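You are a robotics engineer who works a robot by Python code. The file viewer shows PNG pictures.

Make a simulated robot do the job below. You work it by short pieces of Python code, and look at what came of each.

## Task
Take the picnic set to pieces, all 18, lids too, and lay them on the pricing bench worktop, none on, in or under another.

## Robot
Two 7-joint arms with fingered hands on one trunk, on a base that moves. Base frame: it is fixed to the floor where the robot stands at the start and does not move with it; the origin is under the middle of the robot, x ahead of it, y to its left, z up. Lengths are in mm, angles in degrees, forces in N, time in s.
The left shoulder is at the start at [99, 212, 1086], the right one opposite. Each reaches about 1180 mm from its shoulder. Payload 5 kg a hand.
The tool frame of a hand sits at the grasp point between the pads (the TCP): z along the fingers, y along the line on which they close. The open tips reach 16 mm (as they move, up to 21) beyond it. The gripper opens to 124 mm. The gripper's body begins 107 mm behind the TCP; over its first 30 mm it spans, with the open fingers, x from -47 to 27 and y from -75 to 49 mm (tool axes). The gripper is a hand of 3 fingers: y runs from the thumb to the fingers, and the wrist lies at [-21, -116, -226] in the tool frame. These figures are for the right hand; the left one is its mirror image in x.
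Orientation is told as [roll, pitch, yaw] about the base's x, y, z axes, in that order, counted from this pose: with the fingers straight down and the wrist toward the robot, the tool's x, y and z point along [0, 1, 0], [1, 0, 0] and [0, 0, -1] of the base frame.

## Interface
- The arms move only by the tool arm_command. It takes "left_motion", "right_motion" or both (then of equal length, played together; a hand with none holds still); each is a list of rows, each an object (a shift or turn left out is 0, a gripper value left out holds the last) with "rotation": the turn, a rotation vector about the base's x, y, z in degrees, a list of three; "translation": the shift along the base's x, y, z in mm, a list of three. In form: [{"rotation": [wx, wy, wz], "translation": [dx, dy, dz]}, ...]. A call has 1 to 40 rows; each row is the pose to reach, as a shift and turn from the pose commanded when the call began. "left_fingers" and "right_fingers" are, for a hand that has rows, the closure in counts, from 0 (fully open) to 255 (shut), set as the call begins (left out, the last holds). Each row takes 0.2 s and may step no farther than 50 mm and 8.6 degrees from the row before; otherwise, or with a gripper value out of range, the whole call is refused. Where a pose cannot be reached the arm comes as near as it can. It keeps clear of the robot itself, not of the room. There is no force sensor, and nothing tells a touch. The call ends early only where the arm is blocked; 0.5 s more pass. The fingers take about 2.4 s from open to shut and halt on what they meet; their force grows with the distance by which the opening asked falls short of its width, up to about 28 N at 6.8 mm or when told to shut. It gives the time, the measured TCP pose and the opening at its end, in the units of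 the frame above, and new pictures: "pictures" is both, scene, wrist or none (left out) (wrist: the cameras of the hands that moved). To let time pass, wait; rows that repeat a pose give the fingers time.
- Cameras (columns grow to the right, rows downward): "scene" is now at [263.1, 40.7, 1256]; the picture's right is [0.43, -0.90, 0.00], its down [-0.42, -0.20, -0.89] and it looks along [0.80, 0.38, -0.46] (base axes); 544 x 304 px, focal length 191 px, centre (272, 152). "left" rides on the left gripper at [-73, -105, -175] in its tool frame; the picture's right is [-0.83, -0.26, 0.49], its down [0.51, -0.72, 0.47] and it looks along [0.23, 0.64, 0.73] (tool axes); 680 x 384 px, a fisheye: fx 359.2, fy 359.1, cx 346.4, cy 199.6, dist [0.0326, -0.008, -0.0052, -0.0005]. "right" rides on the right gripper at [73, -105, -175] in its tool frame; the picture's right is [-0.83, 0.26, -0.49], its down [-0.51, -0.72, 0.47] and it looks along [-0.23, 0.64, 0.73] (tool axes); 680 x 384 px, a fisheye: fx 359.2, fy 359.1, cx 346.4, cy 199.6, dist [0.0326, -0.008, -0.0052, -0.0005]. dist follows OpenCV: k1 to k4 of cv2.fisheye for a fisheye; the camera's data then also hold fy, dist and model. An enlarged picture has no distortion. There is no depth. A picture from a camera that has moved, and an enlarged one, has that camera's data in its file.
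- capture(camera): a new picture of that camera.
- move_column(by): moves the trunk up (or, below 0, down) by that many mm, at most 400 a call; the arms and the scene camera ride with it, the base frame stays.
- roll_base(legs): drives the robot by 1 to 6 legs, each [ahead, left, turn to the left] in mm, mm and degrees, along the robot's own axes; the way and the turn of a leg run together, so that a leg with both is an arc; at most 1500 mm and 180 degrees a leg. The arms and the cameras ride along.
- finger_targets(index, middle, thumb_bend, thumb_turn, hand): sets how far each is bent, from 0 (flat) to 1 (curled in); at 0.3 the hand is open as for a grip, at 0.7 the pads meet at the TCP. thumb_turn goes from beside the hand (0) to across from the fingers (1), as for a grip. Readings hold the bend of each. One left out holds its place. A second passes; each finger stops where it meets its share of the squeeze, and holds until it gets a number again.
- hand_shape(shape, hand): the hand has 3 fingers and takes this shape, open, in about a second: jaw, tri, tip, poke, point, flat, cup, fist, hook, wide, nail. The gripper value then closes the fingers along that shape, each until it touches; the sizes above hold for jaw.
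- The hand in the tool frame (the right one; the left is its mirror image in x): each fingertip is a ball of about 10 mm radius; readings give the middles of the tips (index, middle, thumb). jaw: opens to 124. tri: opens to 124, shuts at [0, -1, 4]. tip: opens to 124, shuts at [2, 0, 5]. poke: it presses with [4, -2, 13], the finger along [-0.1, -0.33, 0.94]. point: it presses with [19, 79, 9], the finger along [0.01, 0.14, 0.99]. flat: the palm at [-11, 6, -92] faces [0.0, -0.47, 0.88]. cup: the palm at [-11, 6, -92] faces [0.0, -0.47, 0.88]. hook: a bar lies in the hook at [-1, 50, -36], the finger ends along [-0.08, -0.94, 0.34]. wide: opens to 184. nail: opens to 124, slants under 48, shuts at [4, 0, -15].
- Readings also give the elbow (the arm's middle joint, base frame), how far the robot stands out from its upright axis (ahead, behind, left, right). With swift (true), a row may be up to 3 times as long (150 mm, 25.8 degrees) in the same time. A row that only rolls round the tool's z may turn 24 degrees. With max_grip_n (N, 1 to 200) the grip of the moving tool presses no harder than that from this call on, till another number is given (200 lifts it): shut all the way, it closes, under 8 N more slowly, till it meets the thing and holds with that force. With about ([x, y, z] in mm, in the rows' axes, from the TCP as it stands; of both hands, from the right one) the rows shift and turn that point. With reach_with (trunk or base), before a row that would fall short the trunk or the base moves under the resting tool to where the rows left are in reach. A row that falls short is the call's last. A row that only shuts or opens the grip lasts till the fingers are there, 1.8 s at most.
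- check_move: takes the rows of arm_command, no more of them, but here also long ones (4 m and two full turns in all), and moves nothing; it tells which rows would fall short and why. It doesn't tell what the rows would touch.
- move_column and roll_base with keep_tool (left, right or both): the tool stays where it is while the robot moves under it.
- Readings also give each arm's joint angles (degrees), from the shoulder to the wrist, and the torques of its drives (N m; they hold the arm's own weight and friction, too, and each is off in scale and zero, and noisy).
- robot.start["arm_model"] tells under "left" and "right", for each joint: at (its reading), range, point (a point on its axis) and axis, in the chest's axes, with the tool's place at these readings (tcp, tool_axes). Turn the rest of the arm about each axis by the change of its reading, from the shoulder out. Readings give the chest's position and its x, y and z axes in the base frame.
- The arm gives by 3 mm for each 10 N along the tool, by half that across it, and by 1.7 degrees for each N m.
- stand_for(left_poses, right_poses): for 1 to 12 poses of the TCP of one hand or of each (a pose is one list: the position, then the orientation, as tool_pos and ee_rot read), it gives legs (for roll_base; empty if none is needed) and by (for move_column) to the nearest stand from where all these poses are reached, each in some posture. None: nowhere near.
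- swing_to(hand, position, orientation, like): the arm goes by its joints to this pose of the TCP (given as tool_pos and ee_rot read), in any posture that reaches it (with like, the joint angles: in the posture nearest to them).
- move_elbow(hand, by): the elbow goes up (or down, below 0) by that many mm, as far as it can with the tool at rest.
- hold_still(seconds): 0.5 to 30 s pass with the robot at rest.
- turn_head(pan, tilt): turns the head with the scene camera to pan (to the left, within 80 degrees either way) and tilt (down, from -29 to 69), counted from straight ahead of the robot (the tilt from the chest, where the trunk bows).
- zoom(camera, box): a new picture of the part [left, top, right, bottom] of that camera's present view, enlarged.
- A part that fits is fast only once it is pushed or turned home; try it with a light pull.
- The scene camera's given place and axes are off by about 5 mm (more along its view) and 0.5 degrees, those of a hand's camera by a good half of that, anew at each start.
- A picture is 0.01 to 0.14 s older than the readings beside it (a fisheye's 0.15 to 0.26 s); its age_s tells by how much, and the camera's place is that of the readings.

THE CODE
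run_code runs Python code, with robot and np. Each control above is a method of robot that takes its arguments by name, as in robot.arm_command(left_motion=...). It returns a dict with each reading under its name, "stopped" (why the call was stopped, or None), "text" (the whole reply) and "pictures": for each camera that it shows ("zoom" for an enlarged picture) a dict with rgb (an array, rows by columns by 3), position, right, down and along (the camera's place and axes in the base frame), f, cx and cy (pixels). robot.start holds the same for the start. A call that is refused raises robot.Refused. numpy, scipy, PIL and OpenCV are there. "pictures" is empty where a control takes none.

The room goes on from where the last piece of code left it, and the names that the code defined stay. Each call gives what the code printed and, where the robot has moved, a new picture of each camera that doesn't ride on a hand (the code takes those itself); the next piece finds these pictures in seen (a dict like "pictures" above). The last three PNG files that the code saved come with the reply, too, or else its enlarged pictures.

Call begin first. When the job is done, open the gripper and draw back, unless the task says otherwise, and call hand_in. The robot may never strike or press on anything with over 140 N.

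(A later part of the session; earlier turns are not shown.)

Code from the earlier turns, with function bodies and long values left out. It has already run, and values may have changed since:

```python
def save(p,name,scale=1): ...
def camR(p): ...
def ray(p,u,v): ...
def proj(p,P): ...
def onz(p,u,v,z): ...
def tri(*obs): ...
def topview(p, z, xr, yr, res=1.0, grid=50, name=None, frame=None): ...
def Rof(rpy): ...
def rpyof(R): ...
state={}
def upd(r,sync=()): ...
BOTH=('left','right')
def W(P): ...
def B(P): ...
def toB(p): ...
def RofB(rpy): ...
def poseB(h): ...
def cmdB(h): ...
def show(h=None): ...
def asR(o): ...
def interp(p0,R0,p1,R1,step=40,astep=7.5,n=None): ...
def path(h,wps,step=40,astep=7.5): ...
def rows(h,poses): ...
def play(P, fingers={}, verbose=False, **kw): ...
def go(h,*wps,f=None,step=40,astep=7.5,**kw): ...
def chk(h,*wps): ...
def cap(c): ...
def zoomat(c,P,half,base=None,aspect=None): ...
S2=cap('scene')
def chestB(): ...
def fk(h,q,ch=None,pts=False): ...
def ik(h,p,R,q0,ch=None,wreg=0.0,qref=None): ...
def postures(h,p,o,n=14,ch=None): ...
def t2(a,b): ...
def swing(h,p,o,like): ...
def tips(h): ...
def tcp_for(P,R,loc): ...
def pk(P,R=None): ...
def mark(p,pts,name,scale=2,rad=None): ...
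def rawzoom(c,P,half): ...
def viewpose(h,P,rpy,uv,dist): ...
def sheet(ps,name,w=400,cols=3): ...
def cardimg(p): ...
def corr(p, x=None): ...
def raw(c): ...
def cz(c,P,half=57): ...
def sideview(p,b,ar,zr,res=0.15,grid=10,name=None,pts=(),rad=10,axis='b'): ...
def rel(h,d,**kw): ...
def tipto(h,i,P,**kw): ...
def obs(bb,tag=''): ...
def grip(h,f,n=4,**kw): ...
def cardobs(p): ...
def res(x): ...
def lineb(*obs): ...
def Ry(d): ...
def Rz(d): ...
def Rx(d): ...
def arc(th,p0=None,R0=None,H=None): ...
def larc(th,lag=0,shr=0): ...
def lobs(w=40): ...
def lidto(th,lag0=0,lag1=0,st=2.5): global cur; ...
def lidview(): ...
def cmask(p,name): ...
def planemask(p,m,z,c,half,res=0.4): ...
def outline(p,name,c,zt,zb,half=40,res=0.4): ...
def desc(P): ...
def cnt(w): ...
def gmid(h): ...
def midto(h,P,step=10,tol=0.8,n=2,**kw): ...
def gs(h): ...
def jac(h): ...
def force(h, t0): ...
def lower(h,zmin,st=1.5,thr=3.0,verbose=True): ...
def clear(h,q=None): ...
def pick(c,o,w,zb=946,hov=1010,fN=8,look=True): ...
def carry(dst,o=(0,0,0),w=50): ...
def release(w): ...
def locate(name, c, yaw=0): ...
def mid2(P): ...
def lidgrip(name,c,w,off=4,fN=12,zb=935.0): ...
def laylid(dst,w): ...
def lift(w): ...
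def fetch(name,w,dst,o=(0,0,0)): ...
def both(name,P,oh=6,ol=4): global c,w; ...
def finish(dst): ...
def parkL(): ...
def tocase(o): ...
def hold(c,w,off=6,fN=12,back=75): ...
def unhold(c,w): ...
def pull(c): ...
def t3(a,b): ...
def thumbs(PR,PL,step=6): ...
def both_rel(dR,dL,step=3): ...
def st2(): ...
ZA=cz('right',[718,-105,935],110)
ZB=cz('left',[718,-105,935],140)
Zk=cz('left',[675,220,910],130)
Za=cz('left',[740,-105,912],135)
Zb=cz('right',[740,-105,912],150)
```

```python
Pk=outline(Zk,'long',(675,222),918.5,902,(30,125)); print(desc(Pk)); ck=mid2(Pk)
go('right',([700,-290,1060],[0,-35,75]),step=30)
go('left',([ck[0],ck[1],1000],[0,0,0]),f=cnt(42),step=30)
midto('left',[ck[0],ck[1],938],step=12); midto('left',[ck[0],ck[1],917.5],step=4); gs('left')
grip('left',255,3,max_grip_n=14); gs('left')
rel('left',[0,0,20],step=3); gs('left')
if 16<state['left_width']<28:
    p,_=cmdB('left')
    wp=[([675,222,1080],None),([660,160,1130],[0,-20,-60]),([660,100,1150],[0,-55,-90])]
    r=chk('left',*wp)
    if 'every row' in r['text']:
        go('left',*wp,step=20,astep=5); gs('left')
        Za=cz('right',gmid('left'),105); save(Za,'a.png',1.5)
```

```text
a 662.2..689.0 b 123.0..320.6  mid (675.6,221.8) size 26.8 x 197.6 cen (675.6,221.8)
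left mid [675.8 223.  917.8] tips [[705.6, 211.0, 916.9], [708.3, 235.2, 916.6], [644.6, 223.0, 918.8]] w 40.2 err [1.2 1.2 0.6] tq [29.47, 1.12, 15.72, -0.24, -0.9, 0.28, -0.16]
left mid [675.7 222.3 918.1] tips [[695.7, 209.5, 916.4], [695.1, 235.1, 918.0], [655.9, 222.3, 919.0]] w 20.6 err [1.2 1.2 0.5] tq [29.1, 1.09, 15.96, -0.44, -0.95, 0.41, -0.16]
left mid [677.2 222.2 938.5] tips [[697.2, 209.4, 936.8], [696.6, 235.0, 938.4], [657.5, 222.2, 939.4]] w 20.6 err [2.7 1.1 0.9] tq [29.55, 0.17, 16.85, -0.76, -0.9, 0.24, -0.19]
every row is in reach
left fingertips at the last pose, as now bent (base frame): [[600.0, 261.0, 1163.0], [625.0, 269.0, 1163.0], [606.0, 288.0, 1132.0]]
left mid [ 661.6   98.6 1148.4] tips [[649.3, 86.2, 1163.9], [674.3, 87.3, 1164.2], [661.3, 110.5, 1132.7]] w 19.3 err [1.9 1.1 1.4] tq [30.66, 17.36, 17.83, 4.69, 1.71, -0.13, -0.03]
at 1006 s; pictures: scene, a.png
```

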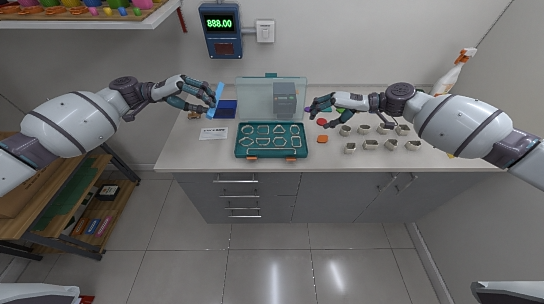

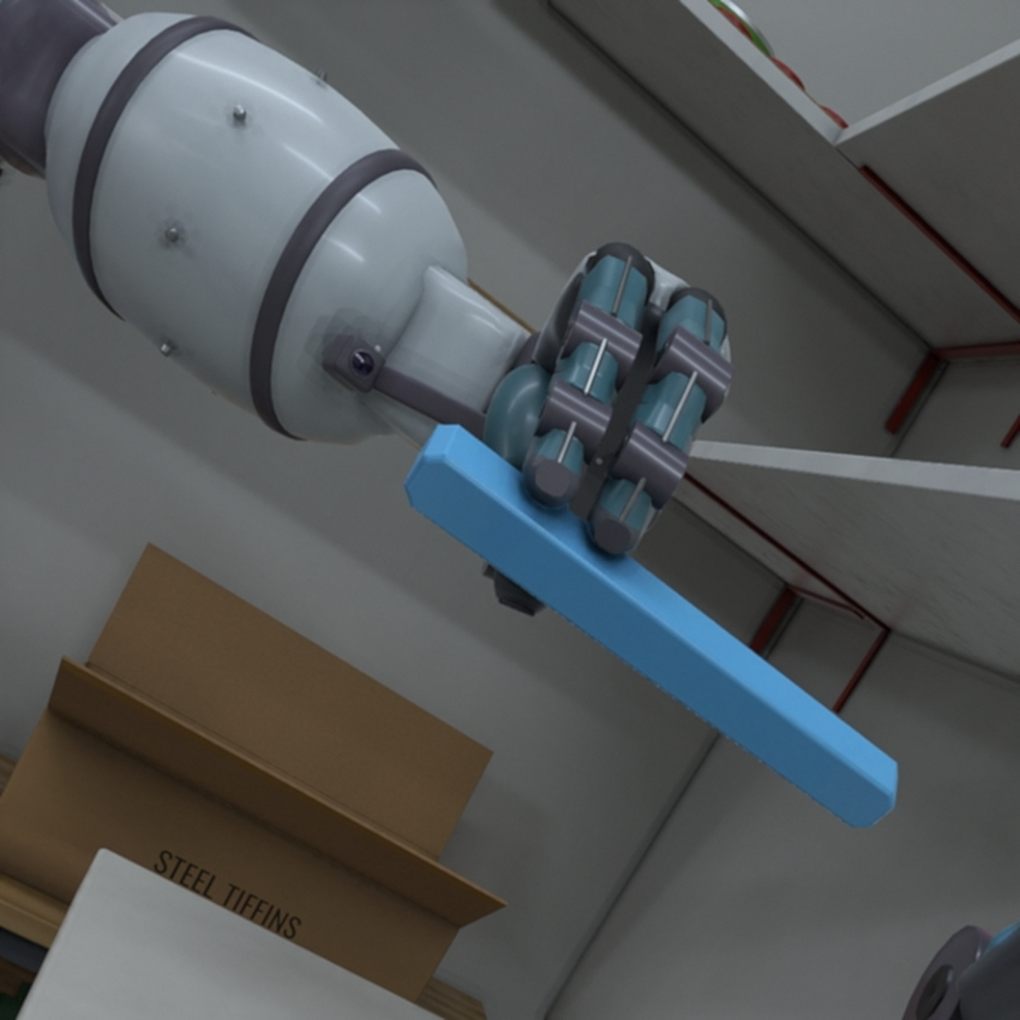

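```python
go('left',([660,160,1130],[0,-20,-60]),([675,220,1080],[0,0,0]),([675,220,960],None),step=20,astep=5)
midto('left',[675,220,925],step=8,n=1); lower('left',912,1.5); gs('left')
rel('left',[0,0,0.5],step=2); grip('left',cnt(44),4); rel('left',[0,0,45],step=9)
go('left',([680,300,1120],[0,0,-15]),step=30)
go('right',([720,-450,1120],[0,0,30]),([800,-640,1130],[0,18,15]),step=35); show('right')
Za=cz('right',[750,-590,915],150); Zb=cz('right',[930,-540,905],190)
save(Za,'a.png',1.7); save(Zb,'b.png',1.7)
```

```text
lower ['z923.9 e0.4 F-0.0', 'z922.5 e0.5 F-0.6', 'z921.0 e0.5 F0.4', 'z919.6 e0.6 F1.4', 'z918.5 e1.0 F1.5', 'z918.3 e2.3 F2.1', 'z917.5 e3.0 F6.9']
left mid [675.5 221.9 917.5] tips [[695.0, 209.0, 916.4], [694.7, 234.0, 917.4], [656.2, 222.2, 918.2]] w 20.7 err [1.3 0.7 3.5] tq [22.32, 15.17, 14.04, 3.0, -0.58, 0.54, -0.08]
right B [ 801.8 -643.3 1131.4] [ 0.6 18.  15.1] err [ 1.8 -3.3  1.4] w 48.6 q [98.5, 57.8, -92.1, 65.3, 94.1, -70.7, -7.8] elb [ 326.5 -699.6 1386. ]
at 1026 s; pictures: scene, a.png, b.png
```

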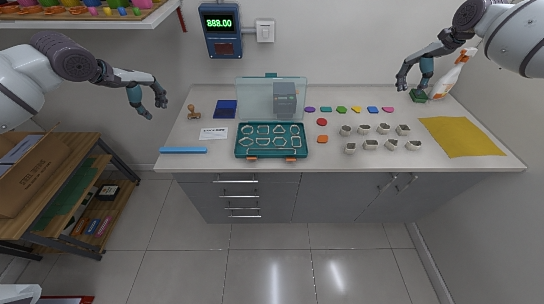

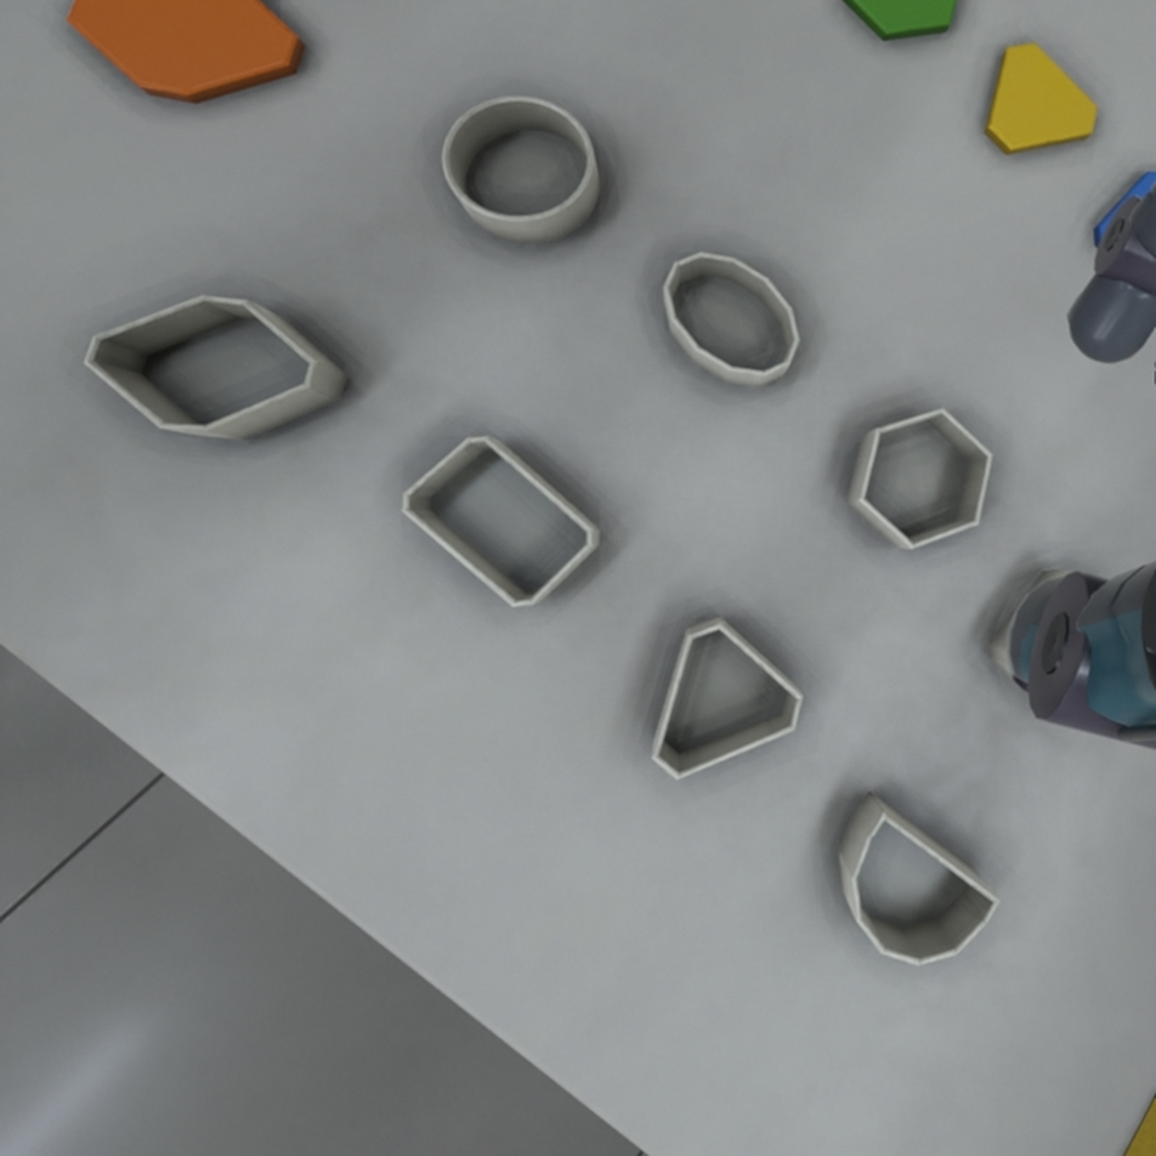

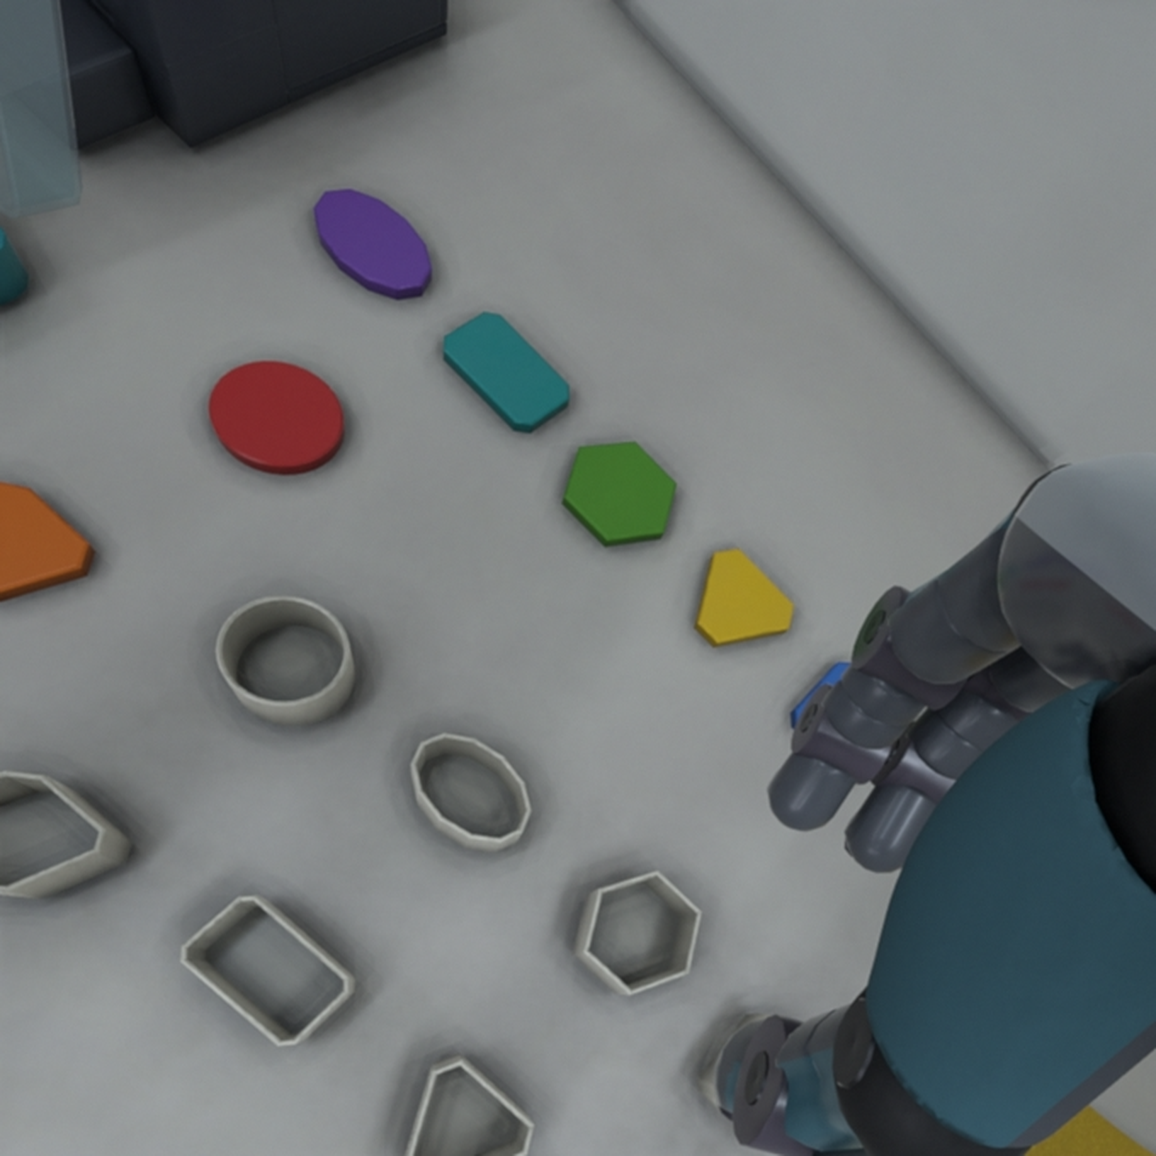

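```python
go('right',([680,-560,1200],[0,0,10]),([560,-560,1260],[0,0,0]),f=0,step=35)
go('left',([560,330,1260],[0,0,0]),f=0,step=35)
for h in BOTH: upd(robot.hand_shape(shape='jaw',hand=h))
upd(robot.hold_still(seconds=2)); show()
SF=cap('scene')
Za=zoomat('scene',[830,-560,905],75,SF); Zb=zoomat('scene',[830,60,905],85,SF)
save(Za,'a.png',2); save(Zb,'b.png',2)
sheet([topview(S2,902,(560,1260),(-1200,450),1.3,100),topview(SF,902,(560,1260),(-1200,450),1.3,100)],'c.png',1269,1)
```

```text
left B [ 562.   329.1 1260.4] [-0.  -0.3  0. ] err [ 2.  -0.9  0.4] w 117.0 q [77.7, 88.6, -55.7, 125.8, 75.5, -72.8, 39.0] elb [  84.3  586.8 1382.4]
right B [ 560.7 -558.2 1259.8] [-0.1  0.   0.2] err [ 0.7  1.8 -0.2] w 123.1 q [104.3, 90.6, -82.5, 124.0, 77.3, -71.6, 35.3] elb [  71.6 -795.6 1385.1]
at 1037 s; pictures: scene, a.png, b.png, c.png
```

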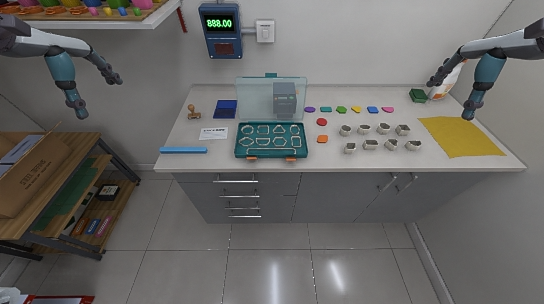

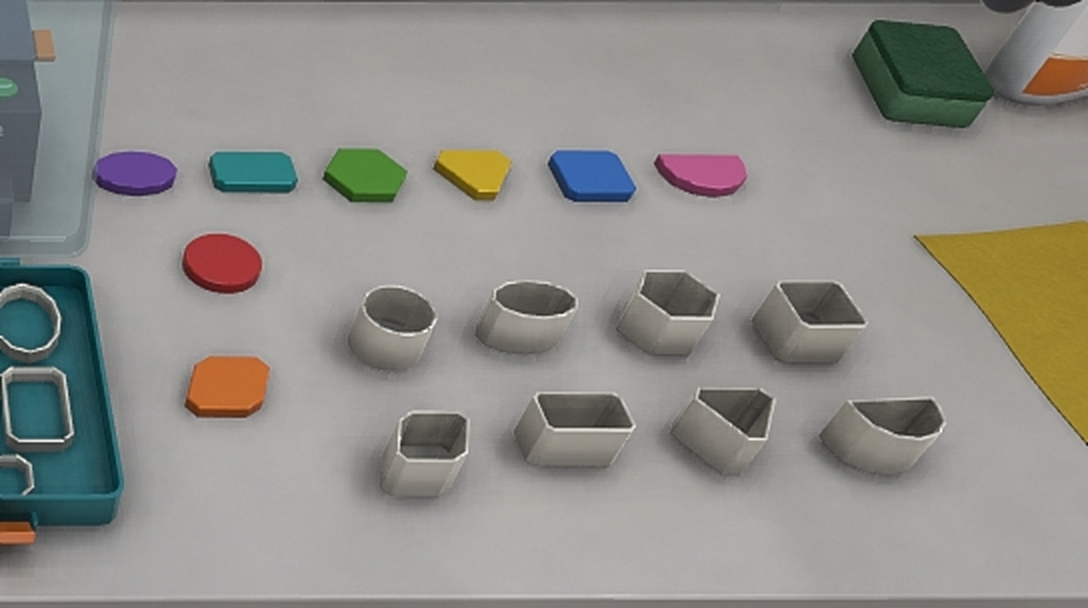

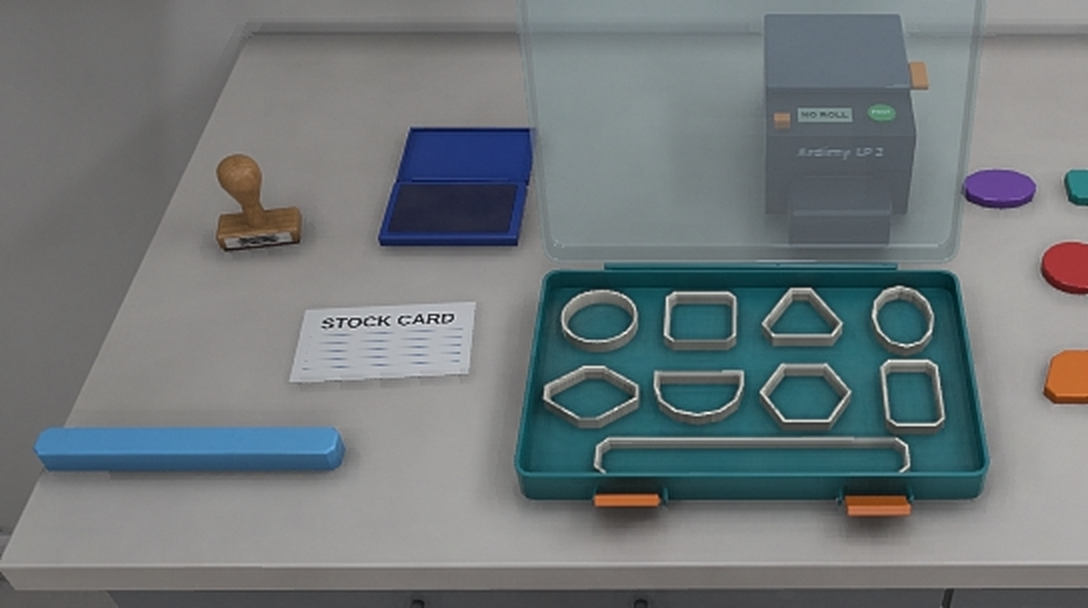

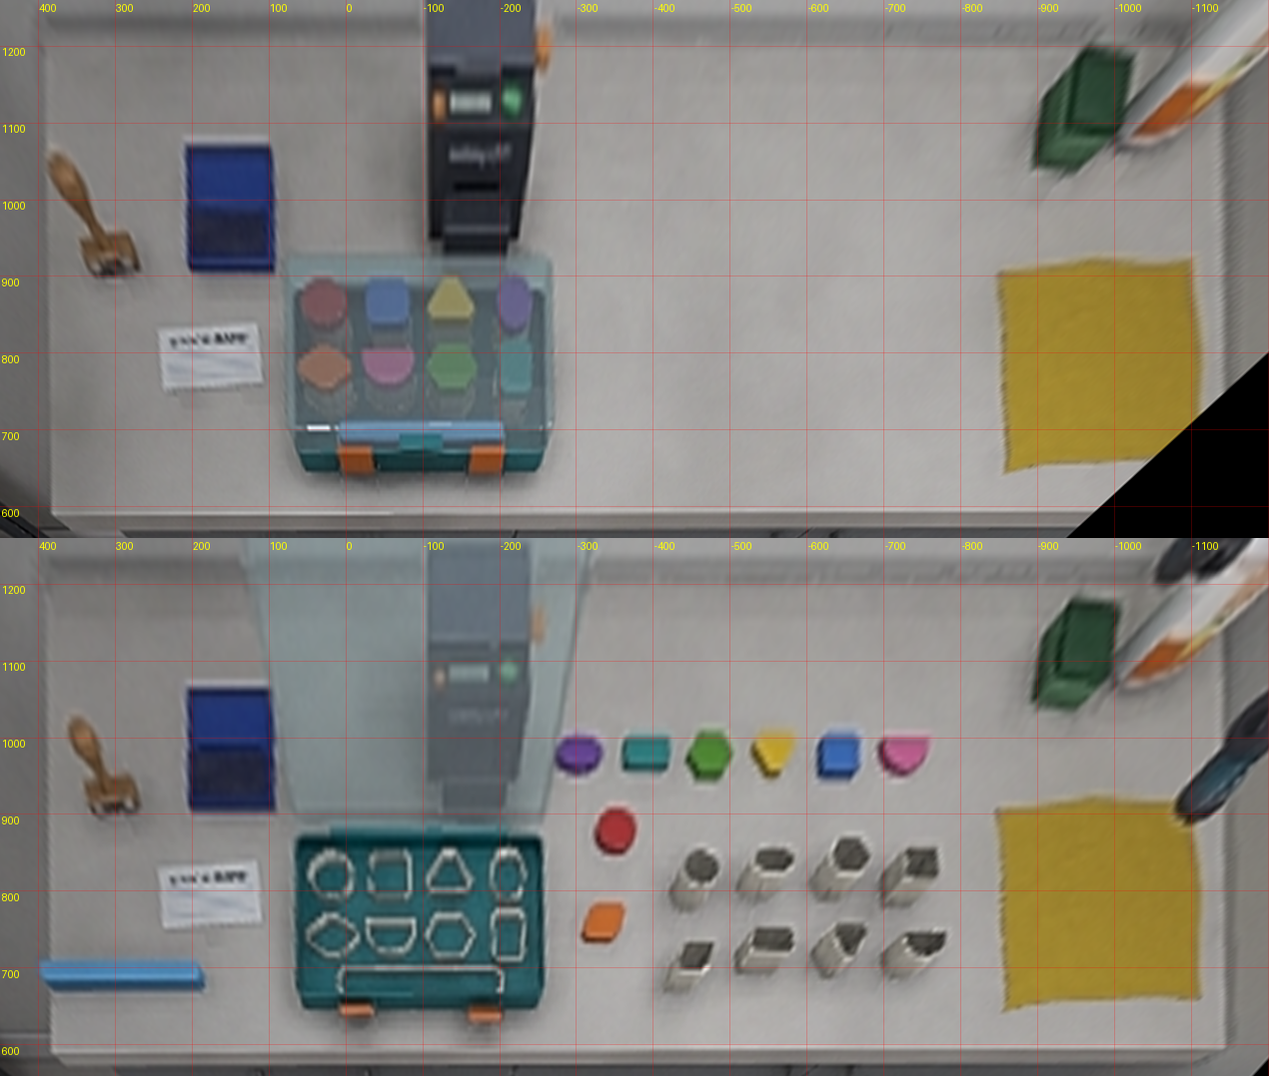

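```python
upd(robot.hand_shape(shape='tri',hand='left'))
go('left',([690,390,1060],[0,0,-25]),f=cnt(42),step=35)
Zk=cz('left',[675,275,910],130); Pk=outline(Zk,'long',(675,275),918.5,902,(35,135)); print(desc(Pk)); ck=mid2(Pk)
topview(Zk,901,(580,780),(120,420),0.3,20,'a.png')
```

```text
a 665.2..688.0 b 173.2..370.8  mid (676.6,272.0) size 22.8 x 197.6 cen (676.6,271.9)
at 1043 s; pictures: scene, a.png
```

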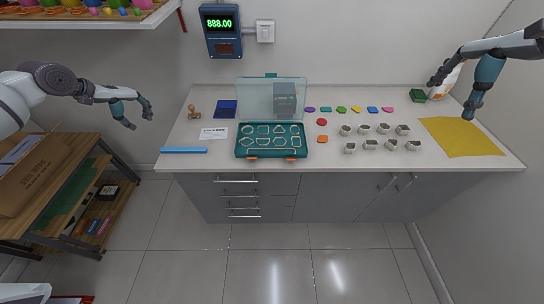

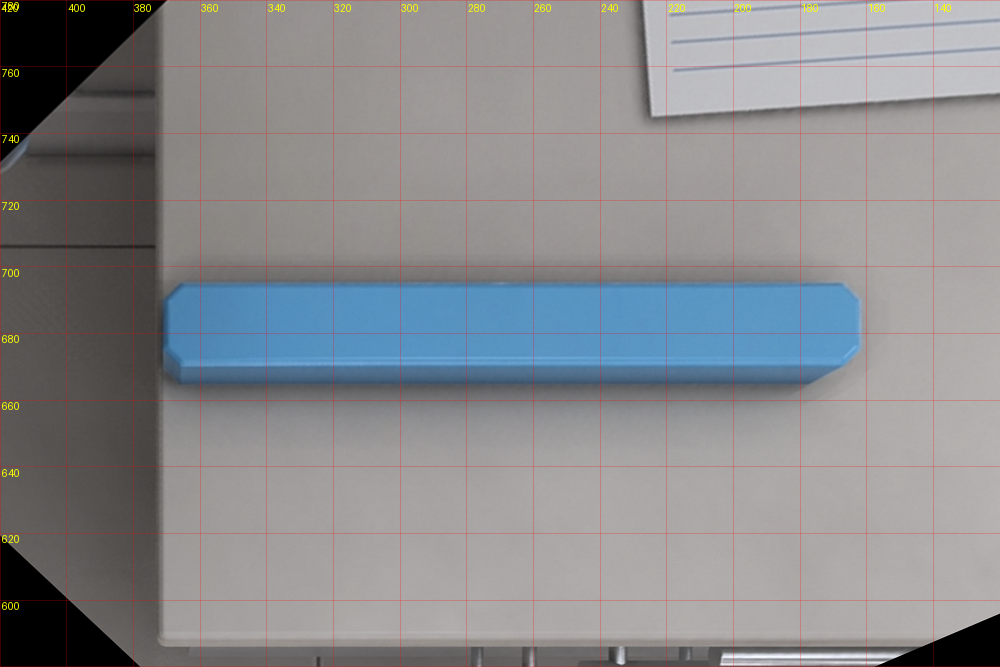

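```python
go('left',([ck[0],ck[1],1000],[0,0,0]),step=30)
midto('left',[ck[0],ck[1],938],step=12); midto('left',[ck[0],ck[1],917.5],step=4)
grip('left',255,3,max_grip_n=10); gs('left')
rel('left',[0,0,10],step=3); rel('left',[0,-60,0],step=8); gs('left')
lower('left',912,1.5); gs('left')
grip('left',cnt(44),4); rel('left',[0,0,45],step=9)
go('left',([690,330,1060],[0,0,-25]),step=30)
Zk=cz('left',[675,212,910],130); Pk=outline(Zk,'long',(675,212),918.5,902,(35,135)); print(desc(Pk))
topview(Zk,901,(580,780),(30,400),0.35,20,'a.png')
go('left',([560,330,1260],[0,0,0]),f=0,step=35); upd(robot.hand_shape(shape='jaw',hand='left')); upd(robot.hold_still(seconds=3)); show()
Zf=zoomat('scene',[780,-230,905],165); save(Zf,'b.png',2.2)
```

```text
left mid [674.5 272.  919.2] tips [[693.9, 259.8, 917.8], [695.4, 284.6, 919.2], [654.2, 271.7, 919.9]] w 20.3 err [ 2.1 -0.2  1. ] tq [24.61, 17.68, 17.43, 3.22, -0.98, 0.73, -0.06]
left mid [674.  212.8 927.1] tips [[694.0, 200.5, 926.0], [693.5, 225.6, 926.3], [654.3, 212.4, 928.1]] w 19.0 err [ 2.1  0.5 -0.8] tq [26.6, 16.43, 17.96, 3.84, -1.03, 0.68, -0.14]
lower ['z926.8 e1.2 F0.7', 'z926.7 e2.6 F1.8', 'z924.3 e1.7 F0.5', 'z920.9 e-0.2 F0.4', 'z920.2 e0.6 F0.1', 'z918.6 e0.5 F0.1', 'z918.1 e1.5 F2.7', 'z917.5 e2.7 F6.0']
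left mid [673.1 213.  917.5] tips [[692.3, 201.0, 915.6], [692.8, 225.8, 917.0], [653.6, 212.6, 918.7]] w 19.0 err [1.5 0.7 1.9] tq [22.95, 15.32, 15.1, 3.24, -0.78, 0.28, -0.13]
a 654.8..682.4 b 114.2..311.4  mid (668.6,212.8) size 27.6 x 197.2 cen (668.6,212.8)
left B [ 564.3  329.4 1259.1] [ 0.  -0.1  0.1] err [ 4.3 -0.6 -0.9] w 119.6 q [78.2, 88.1, -56.4, 125.3, 75.5, -73.1, 38.9] elb [  89.1  588.9 1382.2]
right B [ 560.7 -558.3 1259.6] [-0.1  0.   0.2] err [ 0.7  1.7 -0.4] w 123.1 q [104.1, 90.6, -82.7, 123.9, 77.2, -71.5, 35.3] elb [  68.2 -791.9 1386.1]
at 1069 s; pictures: scene, a.png, b.png
```

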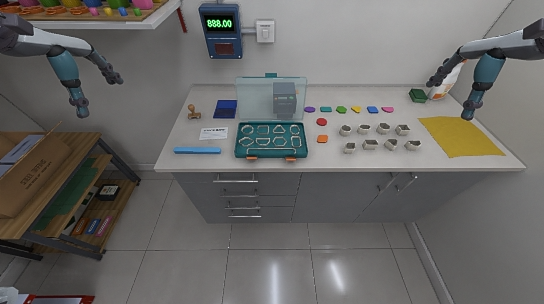

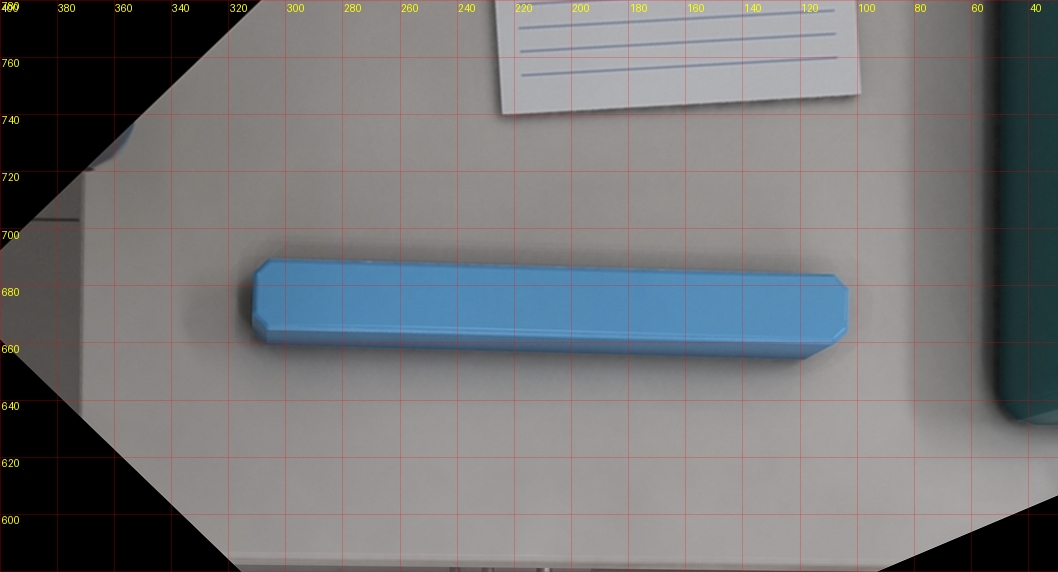

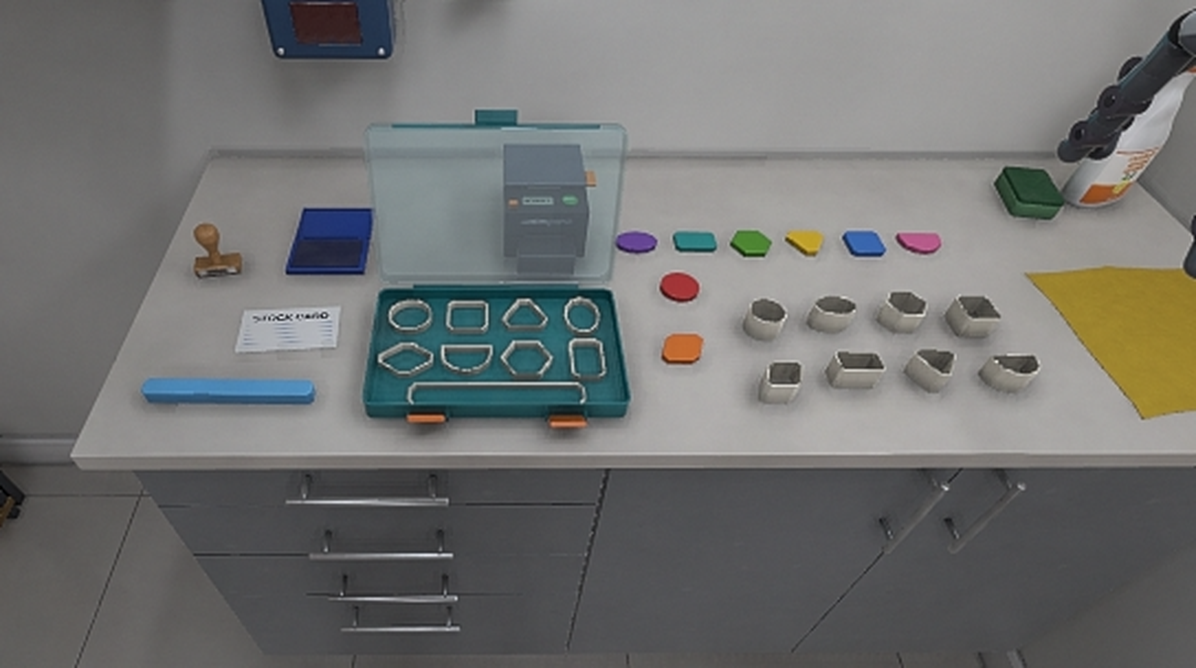

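Request:
hand_in()

```text
Handed in.
```

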